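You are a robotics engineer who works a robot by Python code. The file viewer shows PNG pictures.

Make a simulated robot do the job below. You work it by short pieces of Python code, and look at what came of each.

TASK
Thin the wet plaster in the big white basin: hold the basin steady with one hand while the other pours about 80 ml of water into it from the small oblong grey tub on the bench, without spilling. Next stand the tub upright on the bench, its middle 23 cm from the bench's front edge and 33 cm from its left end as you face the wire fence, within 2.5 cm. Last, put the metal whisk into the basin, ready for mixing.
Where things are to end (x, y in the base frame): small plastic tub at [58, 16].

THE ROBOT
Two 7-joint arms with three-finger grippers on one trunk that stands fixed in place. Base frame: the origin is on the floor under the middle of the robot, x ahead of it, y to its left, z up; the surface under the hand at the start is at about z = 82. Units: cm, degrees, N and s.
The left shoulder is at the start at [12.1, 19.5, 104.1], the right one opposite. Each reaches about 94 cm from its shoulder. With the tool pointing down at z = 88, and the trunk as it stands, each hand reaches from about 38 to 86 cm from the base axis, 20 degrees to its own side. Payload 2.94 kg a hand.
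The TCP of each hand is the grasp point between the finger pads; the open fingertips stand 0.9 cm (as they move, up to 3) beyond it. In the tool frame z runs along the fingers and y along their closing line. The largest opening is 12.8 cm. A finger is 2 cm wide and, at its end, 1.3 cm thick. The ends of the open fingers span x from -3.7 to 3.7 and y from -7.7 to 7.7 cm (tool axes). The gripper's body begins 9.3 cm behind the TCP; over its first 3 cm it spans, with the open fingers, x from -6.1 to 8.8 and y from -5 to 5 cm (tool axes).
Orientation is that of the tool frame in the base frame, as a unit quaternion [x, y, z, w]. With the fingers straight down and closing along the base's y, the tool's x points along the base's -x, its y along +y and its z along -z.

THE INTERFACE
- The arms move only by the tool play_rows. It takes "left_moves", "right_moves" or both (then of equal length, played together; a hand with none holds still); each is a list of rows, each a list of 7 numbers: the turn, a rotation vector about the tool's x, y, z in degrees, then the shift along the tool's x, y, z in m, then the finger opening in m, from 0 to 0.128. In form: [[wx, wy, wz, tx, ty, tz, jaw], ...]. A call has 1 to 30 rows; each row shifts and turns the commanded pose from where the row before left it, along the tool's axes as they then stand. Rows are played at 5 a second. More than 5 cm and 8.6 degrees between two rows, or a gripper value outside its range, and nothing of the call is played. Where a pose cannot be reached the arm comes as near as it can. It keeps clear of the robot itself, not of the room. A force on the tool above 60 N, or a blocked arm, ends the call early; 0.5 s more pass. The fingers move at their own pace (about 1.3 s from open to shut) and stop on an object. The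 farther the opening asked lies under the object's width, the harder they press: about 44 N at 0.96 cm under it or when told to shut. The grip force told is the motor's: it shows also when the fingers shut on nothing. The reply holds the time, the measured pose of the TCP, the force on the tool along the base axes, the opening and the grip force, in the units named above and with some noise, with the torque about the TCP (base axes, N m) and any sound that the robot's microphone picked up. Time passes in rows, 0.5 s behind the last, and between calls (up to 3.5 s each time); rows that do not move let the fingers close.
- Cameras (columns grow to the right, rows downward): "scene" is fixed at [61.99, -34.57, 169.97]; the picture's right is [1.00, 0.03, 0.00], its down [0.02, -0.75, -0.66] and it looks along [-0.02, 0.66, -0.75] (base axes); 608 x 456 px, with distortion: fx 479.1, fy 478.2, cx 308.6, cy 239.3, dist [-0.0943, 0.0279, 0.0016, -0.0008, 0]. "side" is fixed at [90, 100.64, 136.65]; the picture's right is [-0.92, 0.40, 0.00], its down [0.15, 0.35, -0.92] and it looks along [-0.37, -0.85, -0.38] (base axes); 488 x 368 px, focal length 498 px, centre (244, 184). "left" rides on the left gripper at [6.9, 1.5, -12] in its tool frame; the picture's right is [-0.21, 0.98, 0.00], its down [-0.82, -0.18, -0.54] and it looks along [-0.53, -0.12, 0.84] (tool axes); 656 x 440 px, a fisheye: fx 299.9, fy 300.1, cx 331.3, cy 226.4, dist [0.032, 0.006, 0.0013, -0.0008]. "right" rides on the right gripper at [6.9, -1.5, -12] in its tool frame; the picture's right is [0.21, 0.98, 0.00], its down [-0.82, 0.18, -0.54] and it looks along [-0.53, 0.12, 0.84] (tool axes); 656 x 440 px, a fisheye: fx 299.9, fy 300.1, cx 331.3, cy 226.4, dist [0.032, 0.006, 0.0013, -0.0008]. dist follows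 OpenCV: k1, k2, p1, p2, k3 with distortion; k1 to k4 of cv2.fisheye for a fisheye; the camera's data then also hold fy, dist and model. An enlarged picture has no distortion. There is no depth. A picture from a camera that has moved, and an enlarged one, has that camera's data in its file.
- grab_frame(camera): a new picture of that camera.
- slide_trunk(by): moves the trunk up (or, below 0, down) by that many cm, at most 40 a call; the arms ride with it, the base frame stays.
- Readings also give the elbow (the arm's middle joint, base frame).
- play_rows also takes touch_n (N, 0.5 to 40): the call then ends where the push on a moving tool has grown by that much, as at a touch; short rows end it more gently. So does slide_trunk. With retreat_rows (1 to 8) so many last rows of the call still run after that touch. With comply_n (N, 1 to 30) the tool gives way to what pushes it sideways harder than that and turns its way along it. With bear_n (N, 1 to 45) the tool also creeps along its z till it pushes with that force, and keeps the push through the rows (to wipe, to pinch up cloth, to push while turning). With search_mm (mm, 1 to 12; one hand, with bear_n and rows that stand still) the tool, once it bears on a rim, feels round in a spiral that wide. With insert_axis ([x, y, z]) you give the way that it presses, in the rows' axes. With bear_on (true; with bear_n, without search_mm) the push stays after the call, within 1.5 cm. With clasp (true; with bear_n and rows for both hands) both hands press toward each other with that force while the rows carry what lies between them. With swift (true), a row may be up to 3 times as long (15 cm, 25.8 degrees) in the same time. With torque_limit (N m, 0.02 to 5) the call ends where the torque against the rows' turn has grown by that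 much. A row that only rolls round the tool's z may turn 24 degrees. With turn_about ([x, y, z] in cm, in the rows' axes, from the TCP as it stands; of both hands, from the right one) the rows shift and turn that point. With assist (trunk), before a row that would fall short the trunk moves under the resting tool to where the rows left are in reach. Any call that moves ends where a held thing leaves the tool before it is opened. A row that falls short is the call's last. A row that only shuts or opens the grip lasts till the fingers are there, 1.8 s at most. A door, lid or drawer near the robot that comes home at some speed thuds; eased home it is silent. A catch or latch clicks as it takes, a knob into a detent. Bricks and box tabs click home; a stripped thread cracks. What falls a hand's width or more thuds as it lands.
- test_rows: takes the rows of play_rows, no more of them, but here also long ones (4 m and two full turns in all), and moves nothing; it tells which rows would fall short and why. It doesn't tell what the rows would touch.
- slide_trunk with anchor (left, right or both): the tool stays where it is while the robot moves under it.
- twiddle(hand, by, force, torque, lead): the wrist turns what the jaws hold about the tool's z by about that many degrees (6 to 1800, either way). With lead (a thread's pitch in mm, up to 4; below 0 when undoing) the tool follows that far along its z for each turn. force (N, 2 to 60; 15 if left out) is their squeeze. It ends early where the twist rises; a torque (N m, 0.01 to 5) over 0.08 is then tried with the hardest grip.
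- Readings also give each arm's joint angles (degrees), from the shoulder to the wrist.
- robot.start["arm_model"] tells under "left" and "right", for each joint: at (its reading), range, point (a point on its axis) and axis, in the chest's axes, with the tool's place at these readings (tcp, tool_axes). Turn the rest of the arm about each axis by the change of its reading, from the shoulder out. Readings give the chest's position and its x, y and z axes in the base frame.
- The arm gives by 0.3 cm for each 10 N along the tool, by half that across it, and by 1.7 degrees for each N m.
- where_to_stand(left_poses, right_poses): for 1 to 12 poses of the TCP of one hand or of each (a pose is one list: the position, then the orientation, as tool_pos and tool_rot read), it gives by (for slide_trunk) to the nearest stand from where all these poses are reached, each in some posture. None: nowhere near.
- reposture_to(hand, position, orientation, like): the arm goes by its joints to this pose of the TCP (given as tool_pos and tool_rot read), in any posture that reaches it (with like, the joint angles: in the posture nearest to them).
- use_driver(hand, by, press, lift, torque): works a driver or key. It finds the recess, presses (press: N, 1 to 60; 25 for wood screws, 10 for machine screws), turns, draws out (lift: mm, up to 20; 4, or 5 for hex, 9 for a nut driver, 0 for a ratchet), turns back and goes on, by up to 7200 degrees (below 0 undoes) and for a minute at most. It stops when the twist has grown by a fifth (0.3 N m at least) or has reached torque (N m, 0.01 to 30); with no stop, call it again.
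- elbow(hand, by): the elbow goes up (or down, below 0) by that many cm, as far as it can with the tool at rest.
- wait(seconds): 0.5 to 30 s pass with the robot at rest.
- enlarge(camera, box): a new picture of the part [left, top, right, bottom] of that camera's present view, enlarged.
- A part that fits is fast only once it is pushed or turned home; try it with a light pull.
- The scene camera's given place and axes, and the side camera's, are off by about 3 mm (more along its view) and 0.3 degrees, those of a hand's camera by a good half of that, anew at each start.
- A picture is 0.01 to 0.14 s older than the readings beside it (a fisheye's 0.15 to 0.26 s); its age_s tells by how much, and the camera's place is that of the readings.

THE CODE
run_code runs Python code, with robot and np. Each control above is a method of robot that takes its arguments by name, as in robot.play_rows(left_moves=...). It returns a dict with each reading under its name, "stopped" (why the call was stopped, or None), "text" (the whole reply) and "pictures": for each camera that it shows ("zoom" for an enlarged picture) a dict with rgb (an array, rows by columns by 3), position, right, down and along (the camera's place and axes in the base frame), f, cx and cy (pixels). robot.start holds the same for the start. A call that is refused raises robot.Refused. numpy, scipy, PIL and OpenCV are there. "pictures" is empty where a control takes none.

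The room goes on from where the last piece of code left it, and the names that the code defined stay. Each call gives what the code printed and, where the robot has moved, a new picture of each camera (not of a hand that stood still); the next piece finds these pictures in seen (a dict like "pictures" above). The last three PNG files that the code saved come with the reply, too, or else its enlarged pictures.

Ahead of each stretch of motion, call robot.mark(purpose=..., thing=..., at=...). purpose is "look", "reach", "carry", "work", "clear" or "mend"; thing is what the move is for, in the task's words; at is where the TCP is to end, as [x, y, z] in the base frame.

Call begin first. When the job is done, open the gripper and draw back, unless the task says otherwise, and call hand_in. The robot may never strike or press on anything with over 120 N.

Request:
begin()

```text
The code runs in /workdir/runs/start0.
clock: 0.0
left_tool_pos: [44.72, 50.3, 115.1]
left_tool_rot: [0.0, 1.0, 0.0, -0.001]
left_contact_force: [0.0, -0.2, 0.4]
left_ft_torque: [0.01, 0.0, 0.02]
left_finger_gap: 12.81
left_gripper_force: 0.1
left_joint angles: [63.8, 133.0, -14.2, 82.3, 125.9, -108.7, 1.1]
left_elbow: [13.67, 48.04, 126.55]
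right_tool_pos: [48.02, 8.56, 124.6]
right_tool_rot: [-0.001, 1.0, -0.001, 0.001]
right_contact_force: [-0.5, -0.1, -0.4]
right_ft_torque: [-0.02, 0.01, 0.0]
right_finger_gap: 12.81
right_gripper_force: 0.1
right_joint angles: [168.2, 40.7, -75.5, 70.9, -51.7, 115.2, -102.6]
right_elbow: [39.38, -19.69, 132.52]
trunk travel left (down, up): [-25.5, 29.2]
chest position: [8.15, -0.01, 105.52]
chest axes: [[0.8013, -0.0002, -0.5983], [0.0002, 1.0, 0.0], [0.5983, -0.0001, 0.8013]]
at 0 s; pictures: scene, right, left, side
```

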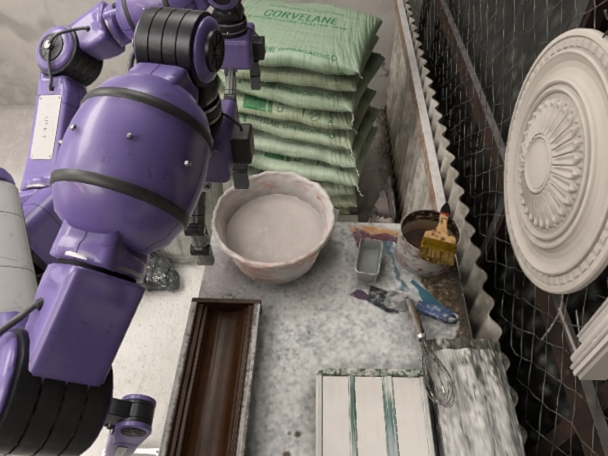

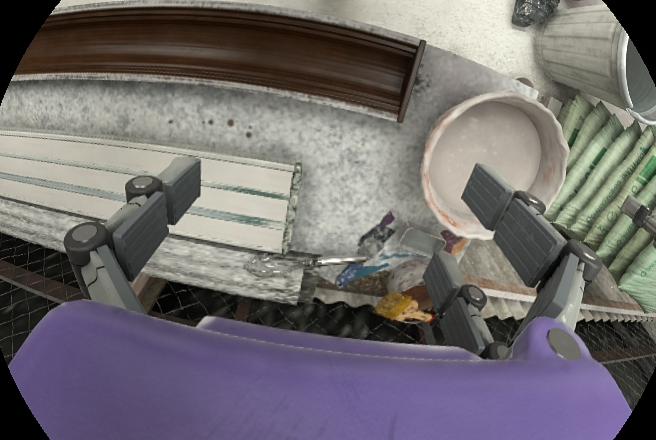

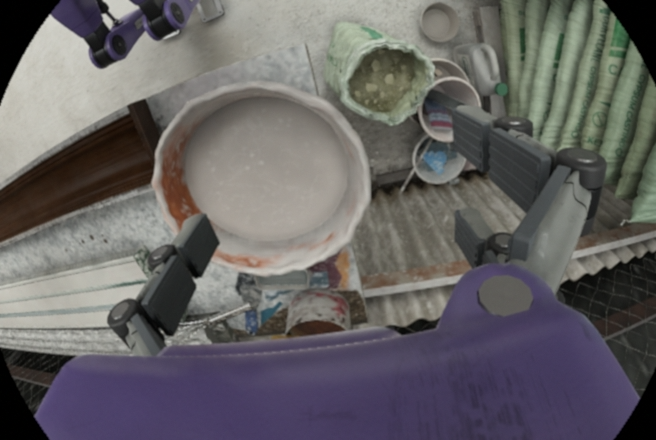

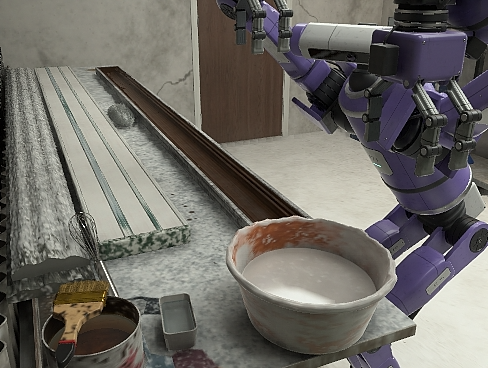

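```python
import json
print(robot.start.keys())
for k,p in robot.start['pictures'].items():
    print(k,{a:(b if a!='rgb' else b.shape) for a,b in p.items()})
print(robot.start['arm_model'])
z1=robot.enlarge(camera='scene',box=[330,200,480,312])
z2=robot.enlarge(camera='side',box=[120,270,240,360])
z3=robot.enlarge(camera='scene',box=[360,290,510,420])
print(z1['text'])
print({a:(b if a!='rgb' else b.shape) for a,b in z1['pictures']['zoom'].items()})
```

```text
dict_keys(['stopped', 'text', 'clock', 'left_tool_pos', 'left_tool_rot', 'left_contact_force', 'left_ft_torque', 'left_finger_gap', 'left_gripper_force', 'left_joint angles', 'left_elbow', 'right_tool_pos', 'right_tool_rot', 'right_contact_force', 'right_ft_torque', 'right_finger_gap', 'right_gripper_force', 'right_joint angles', 'right_elbow', 'trunk travel left (down, up)', 'chest position', 'chest axes', 'pictures', 'arm_model'])
scene {'position': array([ 61.99, -34.57, 169.97]), 'right': array([0.9996, 0.0298, 0.    ]), 'down': array([ 0.0224, -0.7509, -0.66  ]), 'along': array([-0.0197,  0.6597, -0.7512]), 'f': 479.1, 'cx': 308.6, 'cy': 239.3, 'fy': 478.2, 'dist': array([-0.0943,  0.0279,  0.0016, -0.0008,  0.    ]), 'model': 'radial', 'age_s': 0.04, 'rgb': (456, 608, 3)}
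right {'position': array([ 41.33,   7.23, 136.76]), 'right': array([-0.2156,  0.9765,  0.0011]), 'down': array([0.8206, 0.1805, 0.5422]), 'along': array([ 0.5293,  0.1178, -0.8402]), 'f': 299.9, 'cx': 331.3, 'cy': 226.4, 'fy': 300.1, 'dist': array([ 0.032 ,  0.006 ,  0.0013, -0.0008]), 'model': 'fisheye', 'age_s': 0.233, 'rgb': (440, 656, 3)}
left {'position': array([ 37.8 ,  51.81, 127.17]), 'right': array([ 0.2159,  0.9764, -0.    ]), 'down': array([ 0.8214, -0.1816,  0.5407]), 'along': array([ 0.5279, -0.1168, -0.8412]), 'f': 299.9, 'cx': 331.3, 'cy': 226.4, 'fy': 300.1, 'dist': array([ 0.032 ,  0.006 ,  0.0013, -0.0008]), 'model': 'fisheye', 'age_s': 0.168, 'rgb': (440, 656, 3)}
side {'position': array([ 90.  , 100.64, 136.65]), 'right': array([-0.9182,  0.3961,  0.    ]), 'down': array([ 0.151 ,  0.35  , -0.9245]), 'along': array([-0.3662, -0.8489, -0.3811]), 'f': 497.8, 'cx': 244.0, 'cy': 184.0, 'age_s': 0.048, 'rgb': (368, 488, 3)}
{'left': {'at': [63.82, 133.01, -14.15, 82.28, 125.95, -108.69, 1.07], 'range': [[-66.0, 170.0], [-23.0, 147.0], [-147.0, 147.0], [2.0, 144.0], [-164.0, 164.0], [-115.0, 115.0], [-172.0, 172.0]], 'point': [[2.0, 12.56, 0.0], [3.94, 19.5, 1.15], [-0.33, 28.27, 6.06], [-8.34, 48.34, 19.92], [-3.71, 50.69, 29.85], [9.24, 50.29, 48.66], [12.54, 50.29, 44.25]], 'axis': [[0.0, -0.9553, -0.2955], [0.4412, -0.2652, 0.8573], [0.3909, -0.8032, -0.4496], [0.6754, 0.5821, -0.4527], [-0.5671, 0.0177, -0.8234], [-0.015, -0.9998, -0.0112], [-0.5984, 0.0, 0.8012]], 'slides': [False, False, False, False, False, False, False], 'tcp': [23.49, 50.29, 29.59], 'tool_axes': [[-0.8012, 0.0001, -0.5984], [0.0, 1.0, 0.0001], [0.5984, 0.0, -0.8012]]}, 'right': {'at': [168.23, 40.68, -75.47, 70.86, -51.75, 115.16, -102.63], 'range': [[-66.0, 170.0], [-23.0, 147.0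], [-147.0, 147.0], [2.0, 144.0], [-164.0, 164.0], [-115.0, 115.0], [-172.0, 172.0]], 'point': [[2.0, -12.56, 0.0], [2.44, -18.6, 4.08], [4.48, -19.86, 14.73], [8.73, -19.75, 40.05], [8.41, -11.6, 47.71], [6.21, 8.58, 58.2], [9.51, 8.58, 53.8]], 'axis': [[0.0, -0.9553, 0.2955], [0.979, -0.0603, -0.1948], [0.1871, -0.1155, 0.9755], [-0.9681, -0.1904, 0.1631], [-0.0964, 0.8831, 0.4591], [-0.7811, 0.2188, -0.5848], [0.5994, 0.0001, -0.8005]], 'slides': [False, False, False, False, False, False, False], 'tcp': [20.48, 8.58, 39.15], 'tool_axes': [[-0.8005, 0.0002, -0.5994], [0.0001, 1.0, 0.0002], [0.5994, 0.0001, -0.8005]]}}
3.99 times; it has an f, cx and cy of its own
{'position': array([ 61.99, -34.57, 169.97]), 'right': array([0.9996, 0.0298, 0.    ]), 'down': array([ 0.0224, -0.7509, -0.66  ]), 'along': array([-0.0197,  0.6597, -0.7512]), 'f': 1910.0, 'cx': -85.4, 'cy': 159.8, 'age_s': 0.04, 'rgb': (454, 608, 3)}
at 0 s; pictures: 002_zoom.png, 003_zoom.png, 004_zoom.png
```

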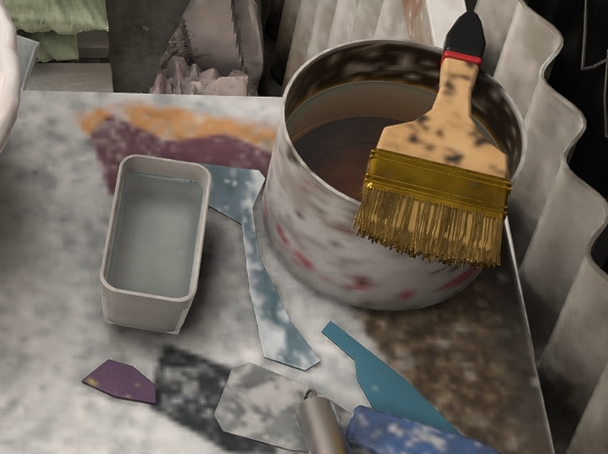

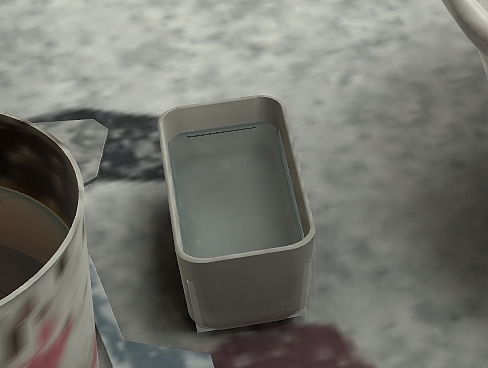

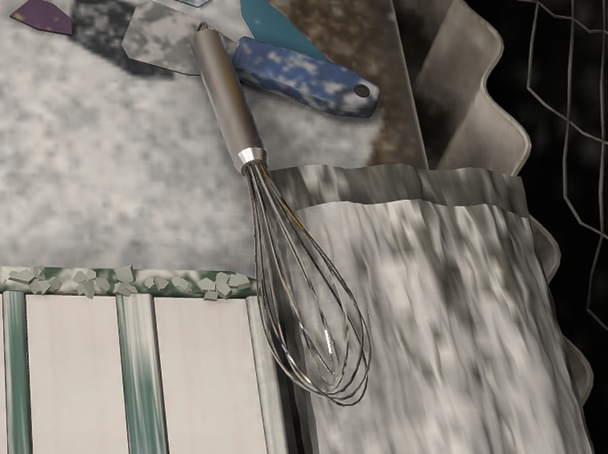

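```python
import cv2
from PIL import Image
from scipy.spatial.transform import Rotation as Rot
def ray(p,u,v):
    fx=p['f'];fy=p.get('fy',fx)
    K=np.array([[fx,0,p['cx']],[0,fy,p['cy']],[0,0,1.]])
    pt=np.array([[[u,v]]],float)
    m=p.get('model')
    if m=='fisheye': x,y=cv2.fisheye.undistortPoints(pt,K,np.array(p['dist'],float))[0,0]
    elif m=='radial': x,y=cv2.undistortPoints(pt,K,np.array(p['dist'],float))[0,0]
    else: x,y=(u-p['cx'])/fx,(v-p['cy'])/fy
    d=x*np.array(p['right'])+y*np.array(p['down'])+np.array(p['along'])
    return np.array(p['position'],float),d/np.linalg.norm(d)
def proj(p,P):
    P=np.atleast_2d(np.array(P,float))-np.array(p['position'])
    C=np.stack([P@p['right'],P@p['down'],P@p['along']],1)
    fx=p['f'];fy=p.get('fy',fx)
    K=np.array([[fx,0,p['cx']],[0,fy,p['cy']],[0,0,1.]])
    m=p.get('model')
    if m=='fisheye': return cv2.fisheye.projectPoints(C[None],np.zeros(3),np.zeros(3),K,np.array(p['dist'],float))[0][0]
    if m=='radial': return cv2.projectPoints(C,np.zeros(3),np.zeros(3),K,np.array(p['dist'],float))[0][:,0]
    return np.stack([fx*C[:,0]/C[:,2]+p['cx'],fy*C[:,1]/C[:,2]+p['cy']],1)
def onz(p,u,v,z):
    o,d=ray(p,u,v);return o+d*(z-o[2])/d[2]
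def tri(*obs):
    A=np.zeros((3,3));b=np.zeros(3);rs=[]
    for p,u,v in obs:
        o,d=ray(p,u,v);M=np.eye(3)-np.outer(d,d);A+=M;b+=M@o;rs.append((o,M))
    X=np.linalg.solve(A,b)
    return X.round(2),[round(float(np.linalg.norm(M@(X-o))),2) for o,M in rs]
def zoom(cam,box): return robot.enlarge(camera=cam,box=box)['pictures']['zoom']
def save(p,name,scale=2,pts=None,lines=None,gain=1.0):
    im=cv2.resize(np.clip(p['rgb']*gain,0,255).astype(np.uint8),None,fx=scale,fy=scale,interpolation=cv2.INTER_CUBIC)
    if pts is not None:
        for q in proj(p,pts): cv2.circle(im,tuple(((q+.5)*scale-.5).round().astype(int)),2,(255,0,0),-1)
    if lines is not None:
        for i,L in enumerate(lines):
            q=((proj(p,L)+.5)*scale-.5)
            cv2.polylines(im,[(q*16).round().astype(np.int32)],False,[(255,0,0),(0,255,0),(0,100,255),(255,255,0),(255,0,255)][i%5],1,cv2.LINE_AA,4)
    Image.fromarray(im).save(name)
S0=robot.start['pictures']
ts=zoom('scene',[320,222,421,298]); td=zoom('side',[138,290,219,351]); tr=zoom('right',[370,205,479,278])
save(ts,'a.png',2,gain=1.2);save(td,'b.png',2,gain=1.5);save(tr,'c.png',2,gain=1.2)
```

```text
at 0 s; pictures: a.png, b.png, c.png
```

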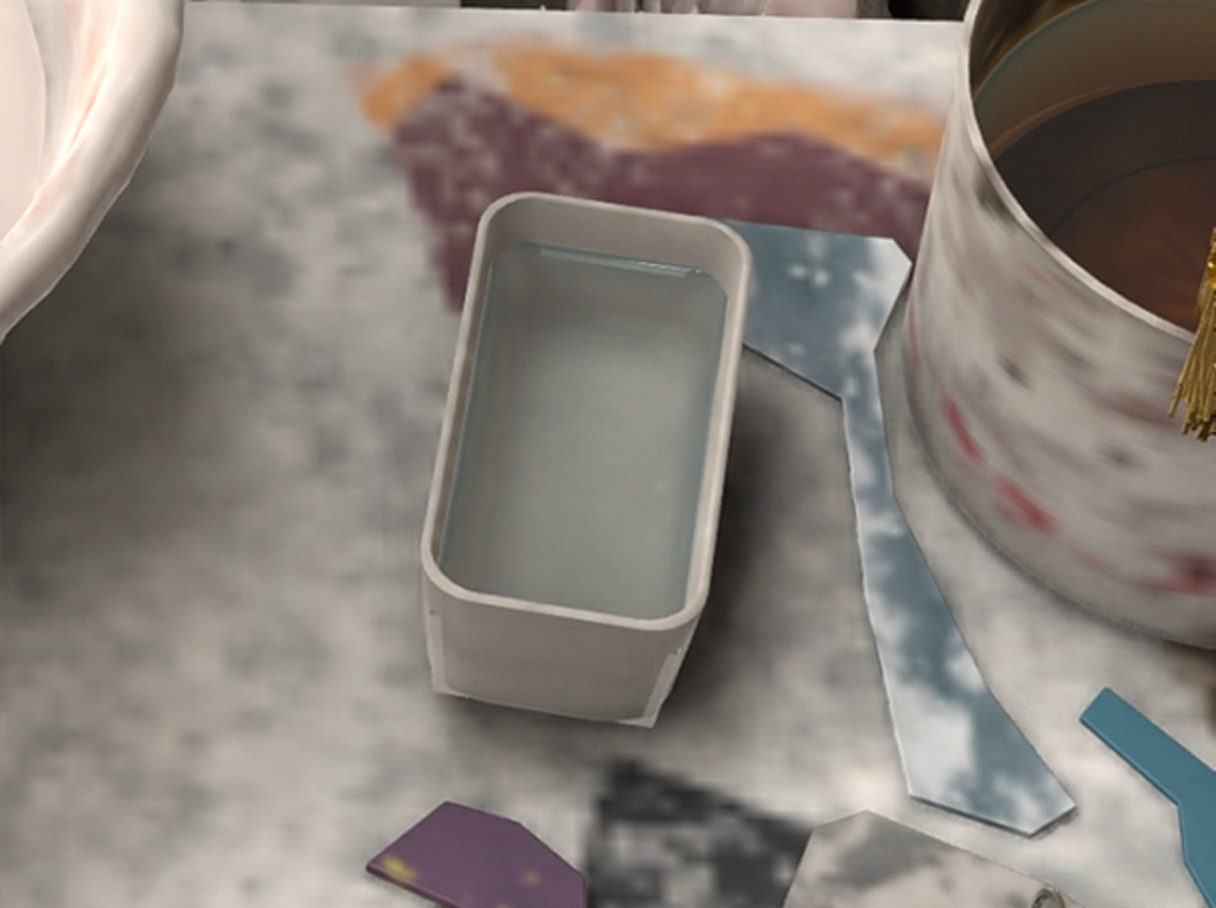

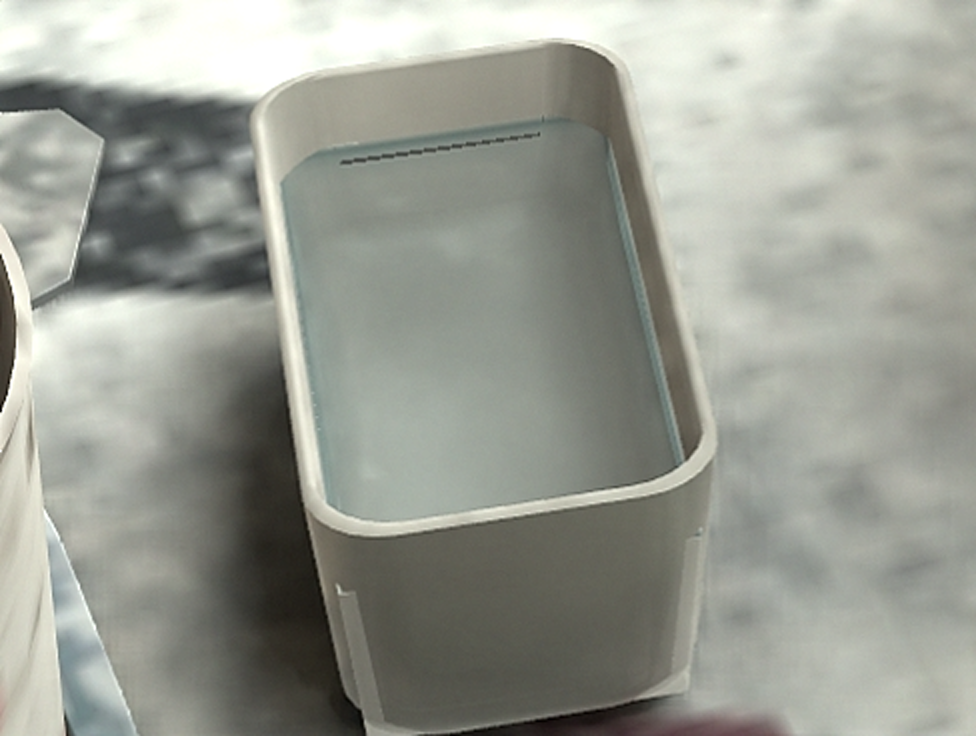

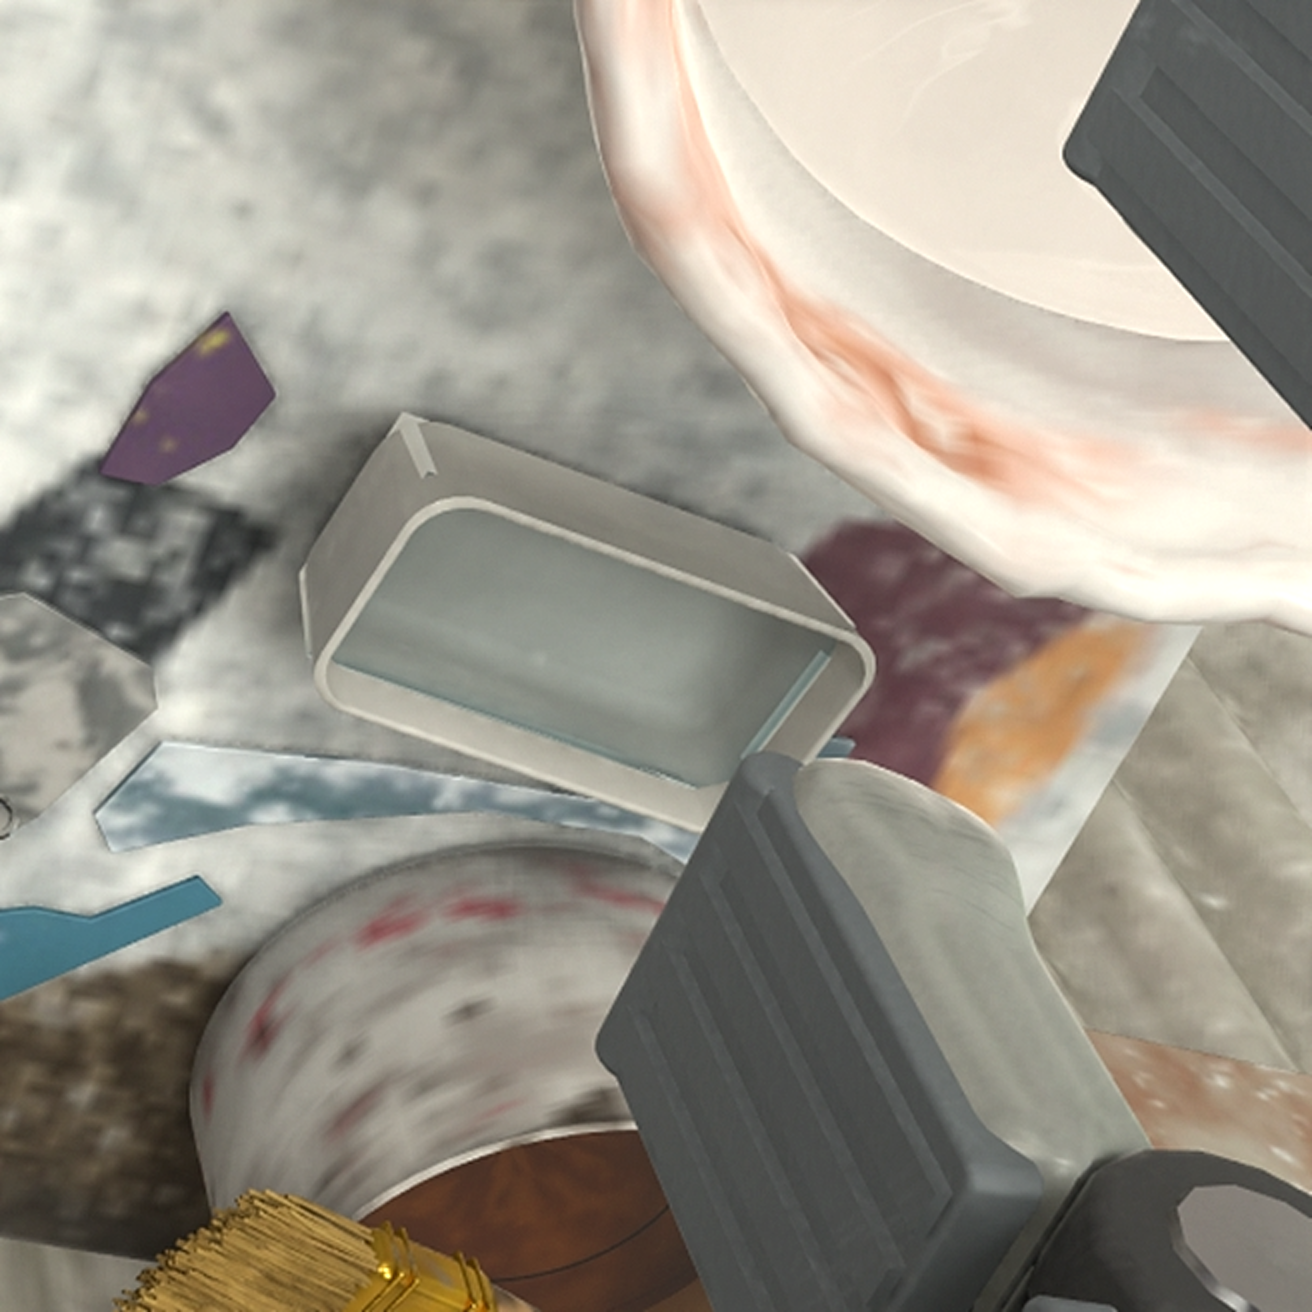

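```python
from scipy.optimize import least_squares
def H(p,u,v): return (p,(u+.5)/2-.5,(v+.5)/2-.5)
print('purple tip',tri(H(ts,366,866),H(tr,228,312)))
print('purple 2',tri(H(ts,447,801),H(tr,275,394)))
print('tub bottom near -x',tri(H(ts,434,691),H(tr,402,412)))
print('tub bottom near +x',tri(H(ts,653,726),H(tr,300,572)))
print('scraper pt',tri(H(ts,866,811),H(tr,157,666),H(td,104,140)))
print('blue',tri(H(ts,910,795),H(tr,161,743)))
print('teal',tri(H(ts,1106,688),H(tr,222,901)))
# outer rim points (middle of the rim's top face)
rim={'ts':[(486,222),(500,205),(530,196),(600,205),(700,221),(735,236),(747,265),(735,360),(718,490),(702,595),(685,618),(650,626),(560,612),(470,597),(438,578),(427,548),(440,470),(460,350),(476,260)],
'td':[(258,115),(275,90),(320,74),(430,57),(550,41),(600,50),(622,75),(660,220),(700,390),(708,440),(690,470),(650,487),(520,509),(390,528),(340,522),(315,497),(295,380),(272,230)],
'tr':[(465,500),(425,515),(370,590),(322,665),(325,693),(350,711),(520,768),(690,826),(600,545),(750,597),(845,632),(868,662),(850,705)]}
cams={'ts':ts,'td':td,'tr':tr}
def sd_rr(P,cx,cy,yaw,a,b,r):
    c,s=np.cos(yaw),np.sin(yaw)
    x=(P[:,0]-cx)*c+(P[:,1]-cy)*s;y=-(P[:,0]-cx)*s+(P[:,1]-cy)*c
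    q=np.stack([abs(x)-a+r,abs(y)-b+r],1)
    return np.linalg.norm(np.maximum(q,0),axis=1)+np.minimum(q.max(1),0)-r
def res(x,keys):
    return np.concatenate([sd_rr(np.array([onz(*H(cams[k],*uv),x[6]) for uv in rim[k]]),*x[:6]) for k in keys])
for keys in (['ts','td','tr'],['ts','td'],['ts','tr'],['td','tr']):
    o=least_squares(res,[73,35,0,2.8,5.5,1,87],args=(keys,));print(keys,o.x.round(3),np.degrees(o.x[2]),np.std(o.fun))
for k in cams:
    o=least_squares(lambda x:res(np.r_[x,87.0],[k]),[73,35,0,2.8,5.5,1]);print(k,o.x.round(3),np.degrees(o.x[2]),np.std(o.fun))
bs=zoom('scene',[190,160,360,288]); bd=zoom('side',[215,205,425,365])
save(bs,'a.png',2);save(bd,'b.png',2,gain=1.2)
```

```text
purple tip (array([69.39, 26.49, 81.99]), [0.09, 0.09])
purple 2 (array([70.96, 27.99, 82.03]), [0.09, 0.09])
tub bottom near -x (array([70.82, 30.61, 81.98]), [0.07, 0.07])
tub bottom near +x (array([74.98, 29.94, 81.93]), [0.08, 0.08])
scraper pt (array([77.34, 26.84, 83.95]), [1.19, 0.75, 0.6])
blue (array([79.74, 28.44, 82.02]), [0.04, 0.04])
teal (array([83.77, 31.2 , 81.85]), [0.04, 0.04])
['ts', 'td', 'tr'] [73.464 34.484 -0.167  2.596  5.06   1.04  86.156] -9.592359940532186 0.1236770559677338
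['ts', 'td'] [73.517 34.475 -0.168  2.588  5.068  1.052 86.183] -9.635609759422225 0.11956746283444068
['ts', 'tr'] [73.725 34.894 -0.169  2.624  5.103  1.062 85.59 ] -9.662421270563502 0.04492707720554056
['td', 'tr'] [73.339 34.504 -0.165  2.599  5.064  1.068 86.174] -9.432864789039849 0.025123718784501856
ts [73.549 33.775 -0.171  2.566  5.012  1.053] -9.82514041930415 0.01380608325026908
td [73.624 35.579 -0.165  2.542  4.992  1.011] -9.472074530533945 0.013256089589398102
tr [72.797 34.06  -0.165  2.57   4.955  1.072] -9.42617166582378 0.017494086562917902
at 0 s; pictures: a.png, b.png
```

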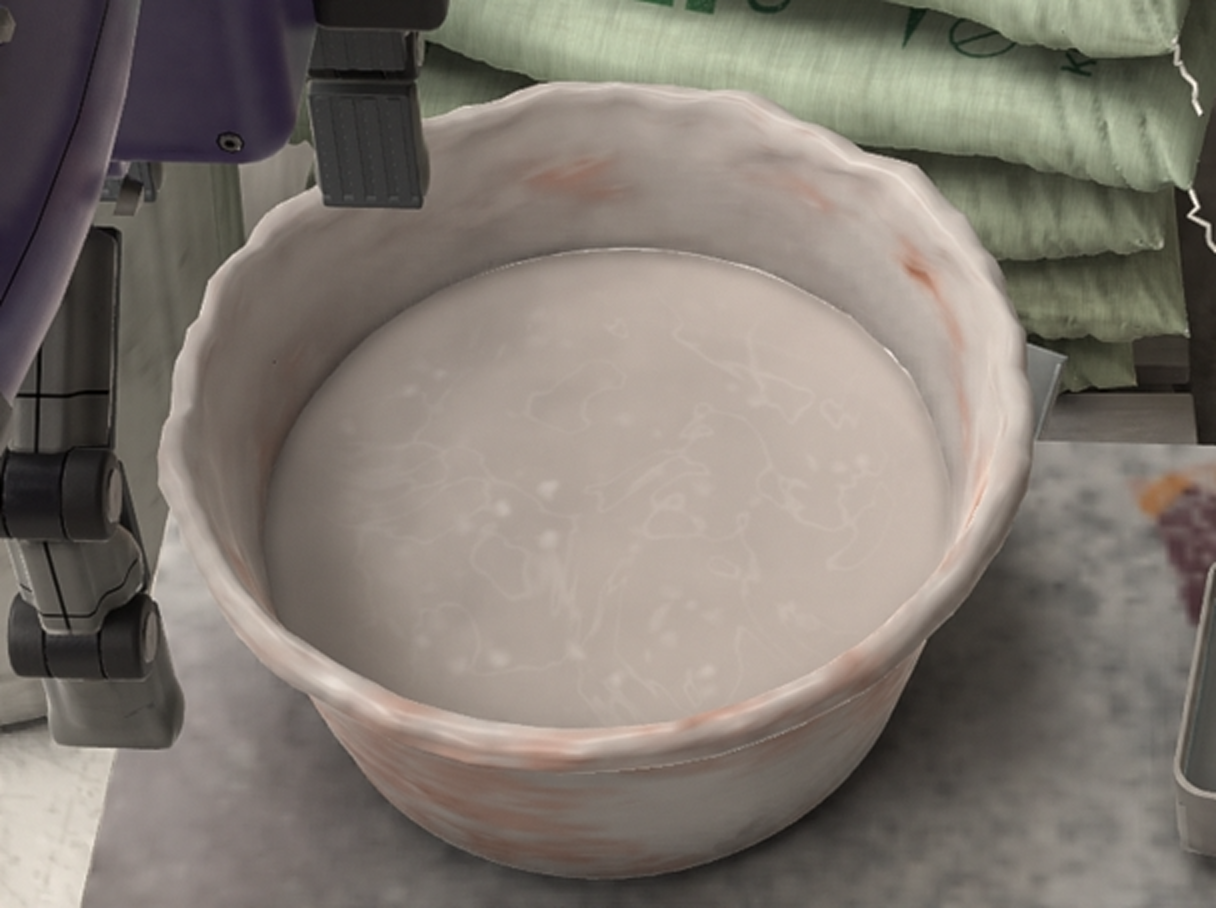

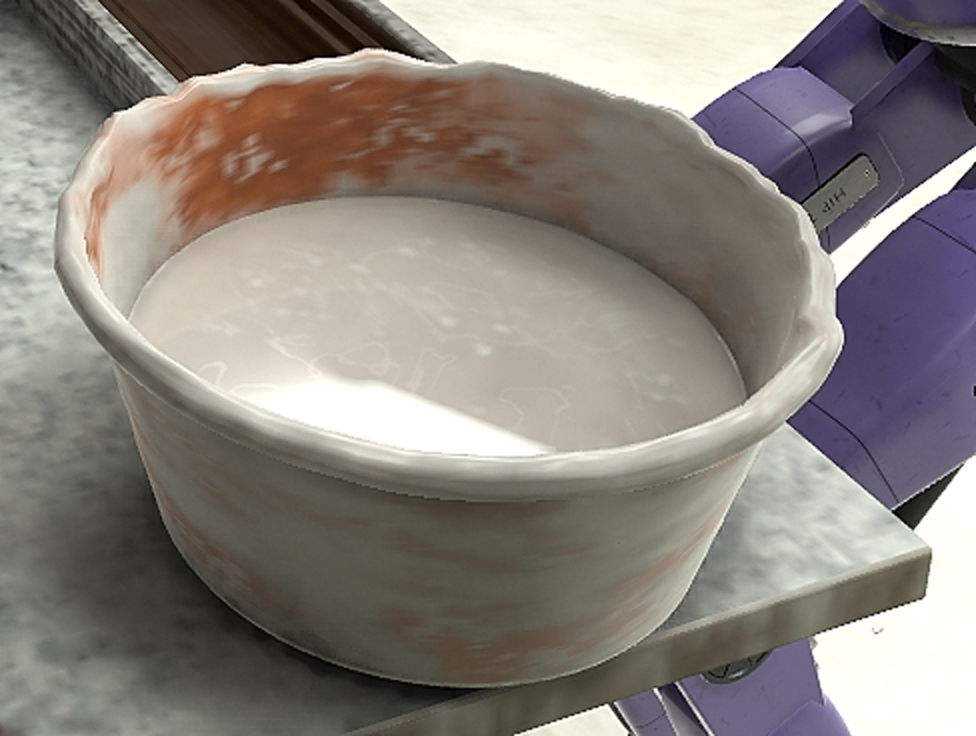

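```python
br=zoom('right',[405,65,590,255]); bl=zoom('left',[140,35,390,290]); tl=zoom('left',[200,235,380,345])
save(br,'a.png',2);save(bl,'b.png',2,gain=1.2);save(tl,'c.png',2,gain=1.3)
for p in (br,bl,tl): print(p['rgb'].shape)
```

```text
(656, 656, 3)
(656, 656, 3)
(656, 656, 3)
at 0 s; pictures: a.png, b.png, c.png
```

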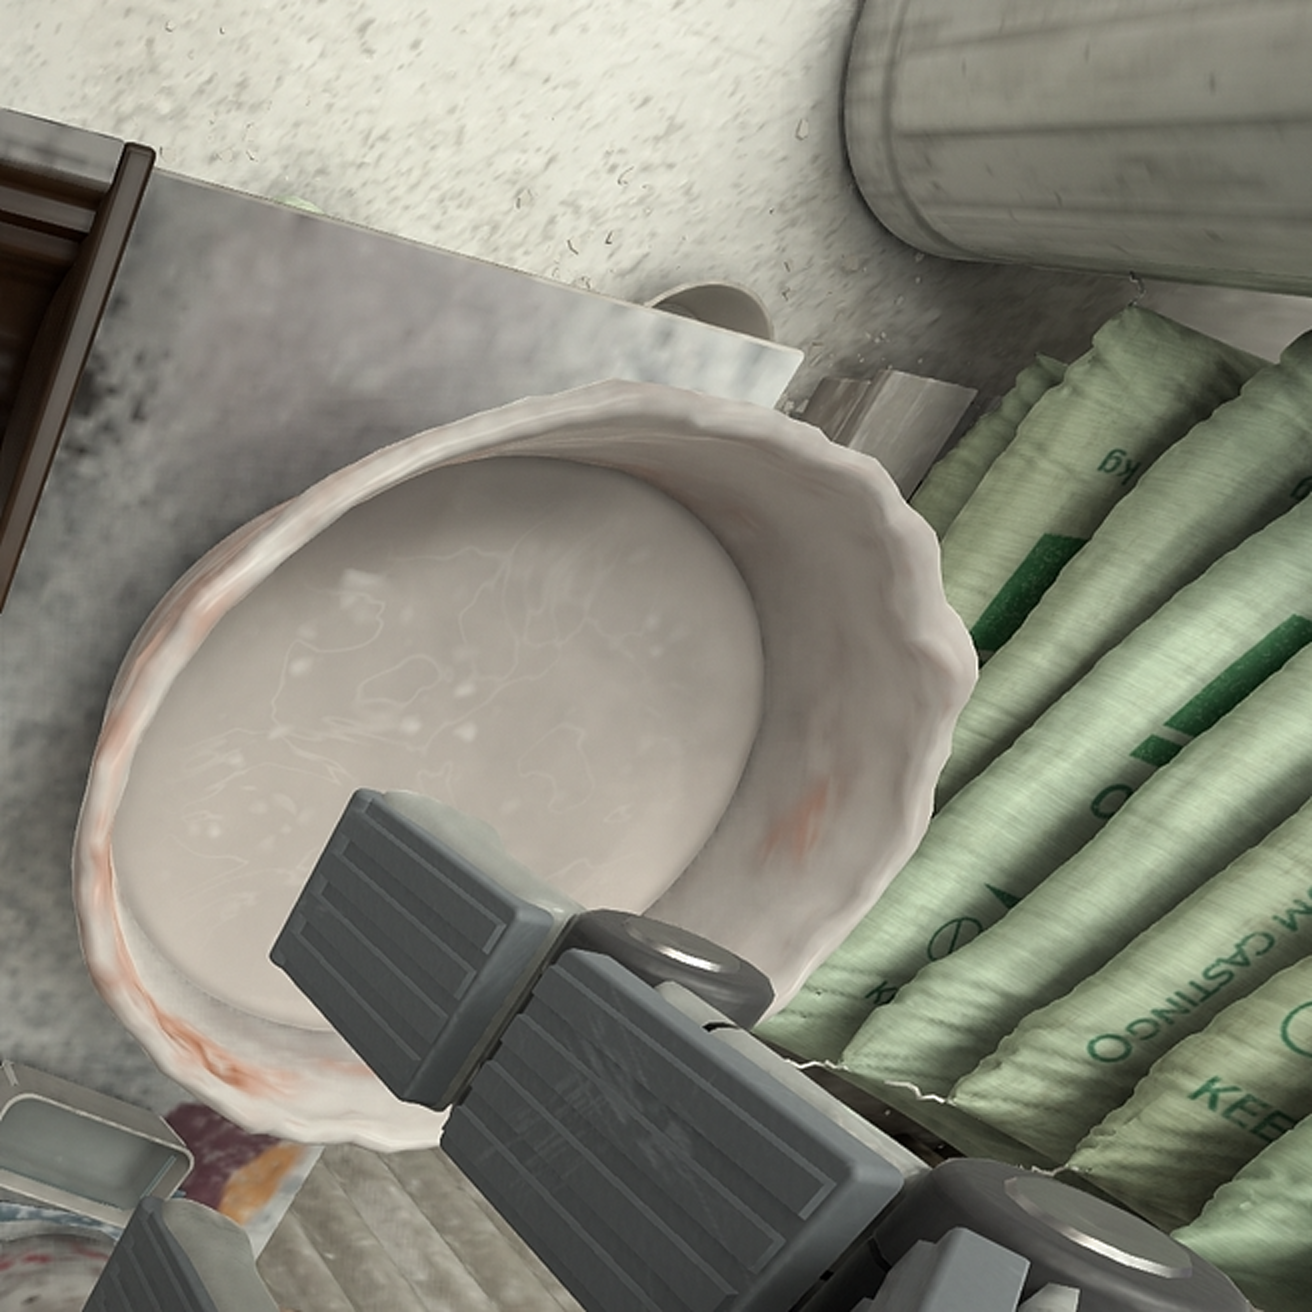

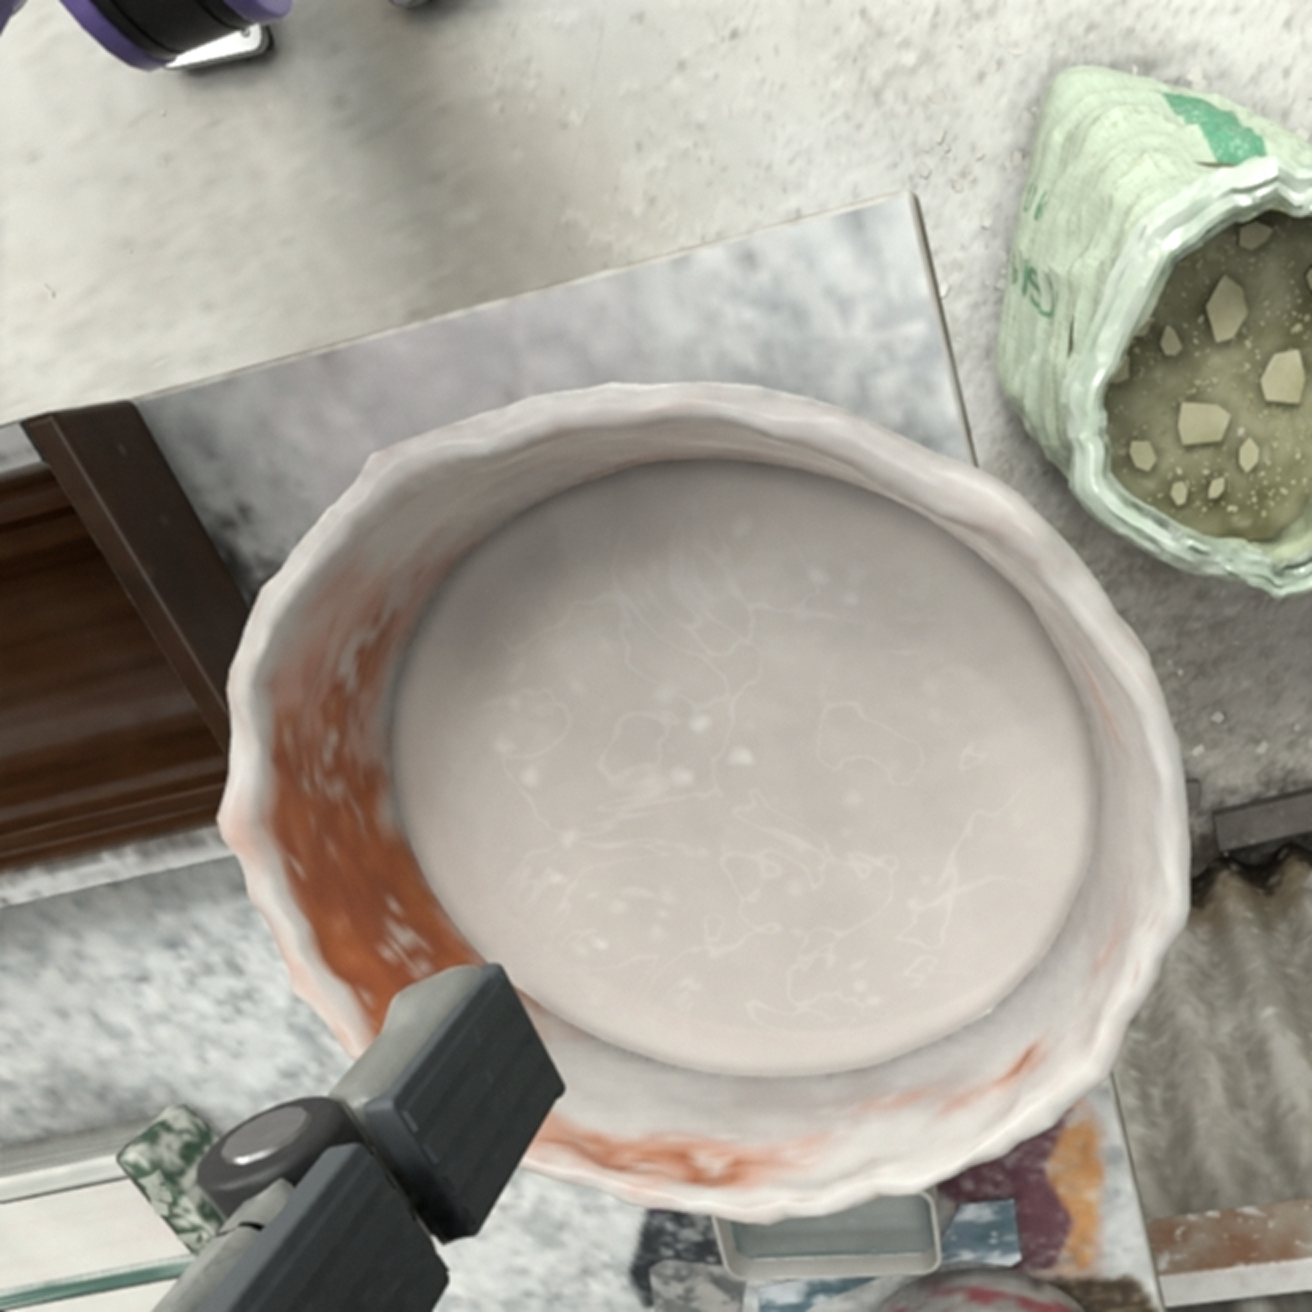

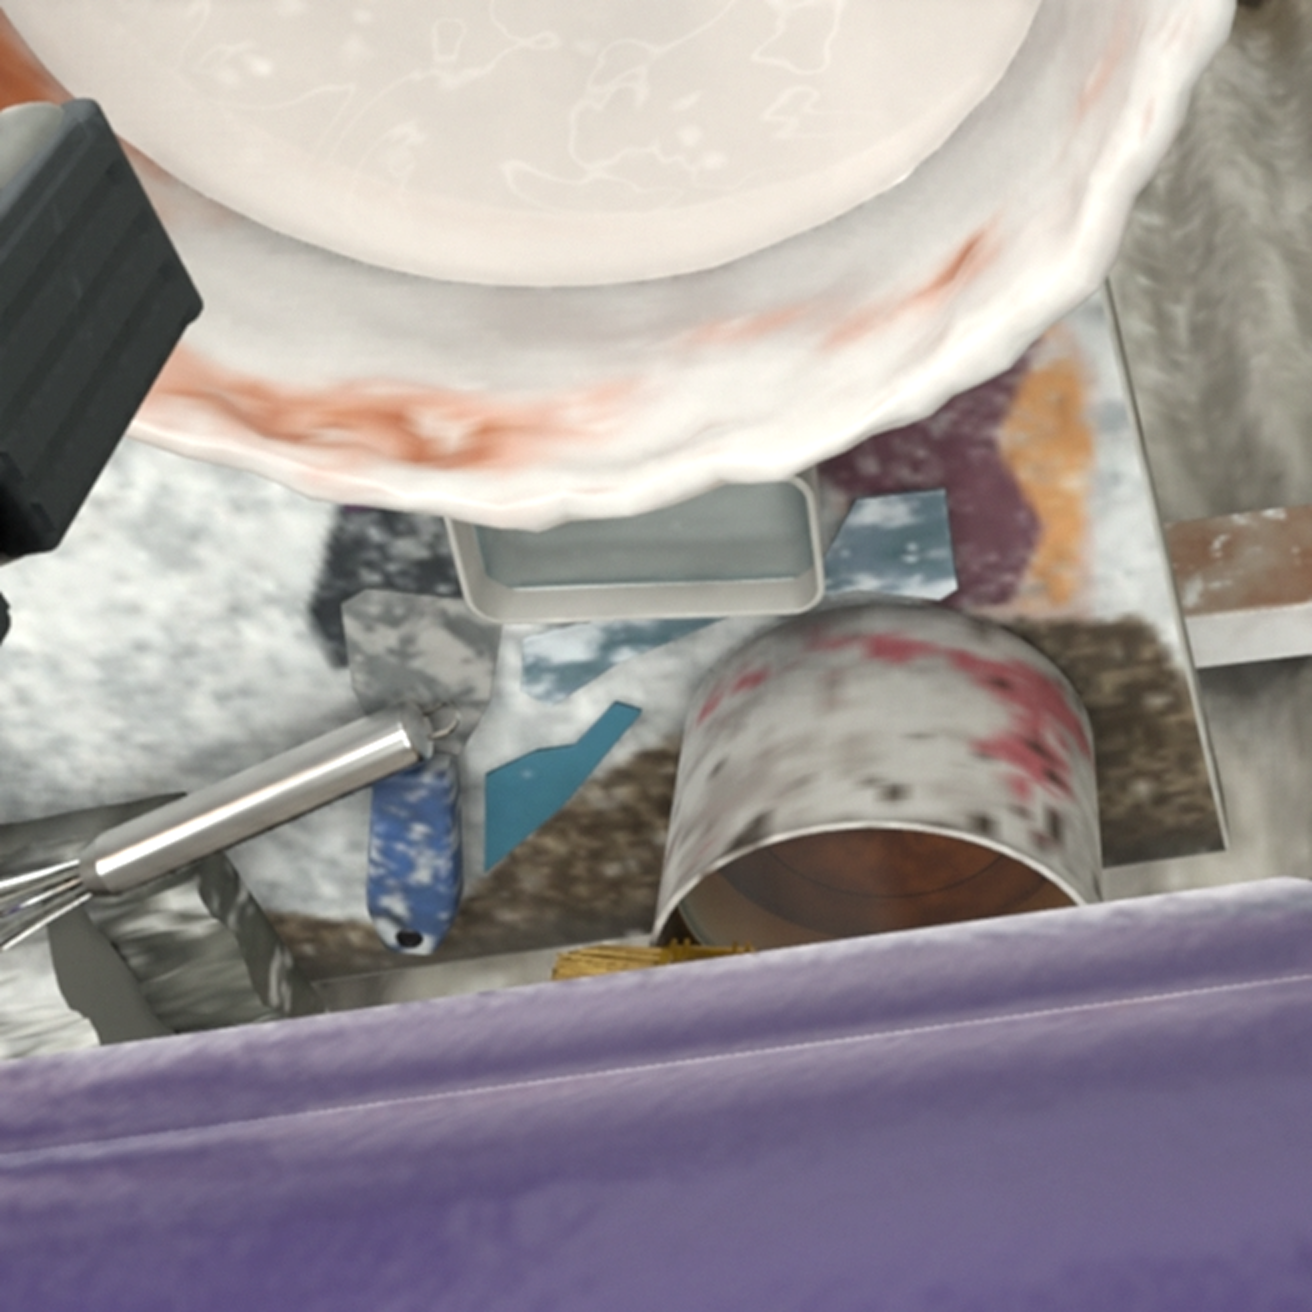

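```python
ws=zoom('scene',[350,285,520,412]); wd=zoom('side',[30,200,185,317]); wr=zoom('right',[235,215,395,322])
save(ws,'a.png',2,gain=1.2);save(wd,'b.png',2,gain=1.4);save(wr,'c.png',2,gain=1.1)
```

```text
at 0 s; pictures: a.png, b.png, c.png
```

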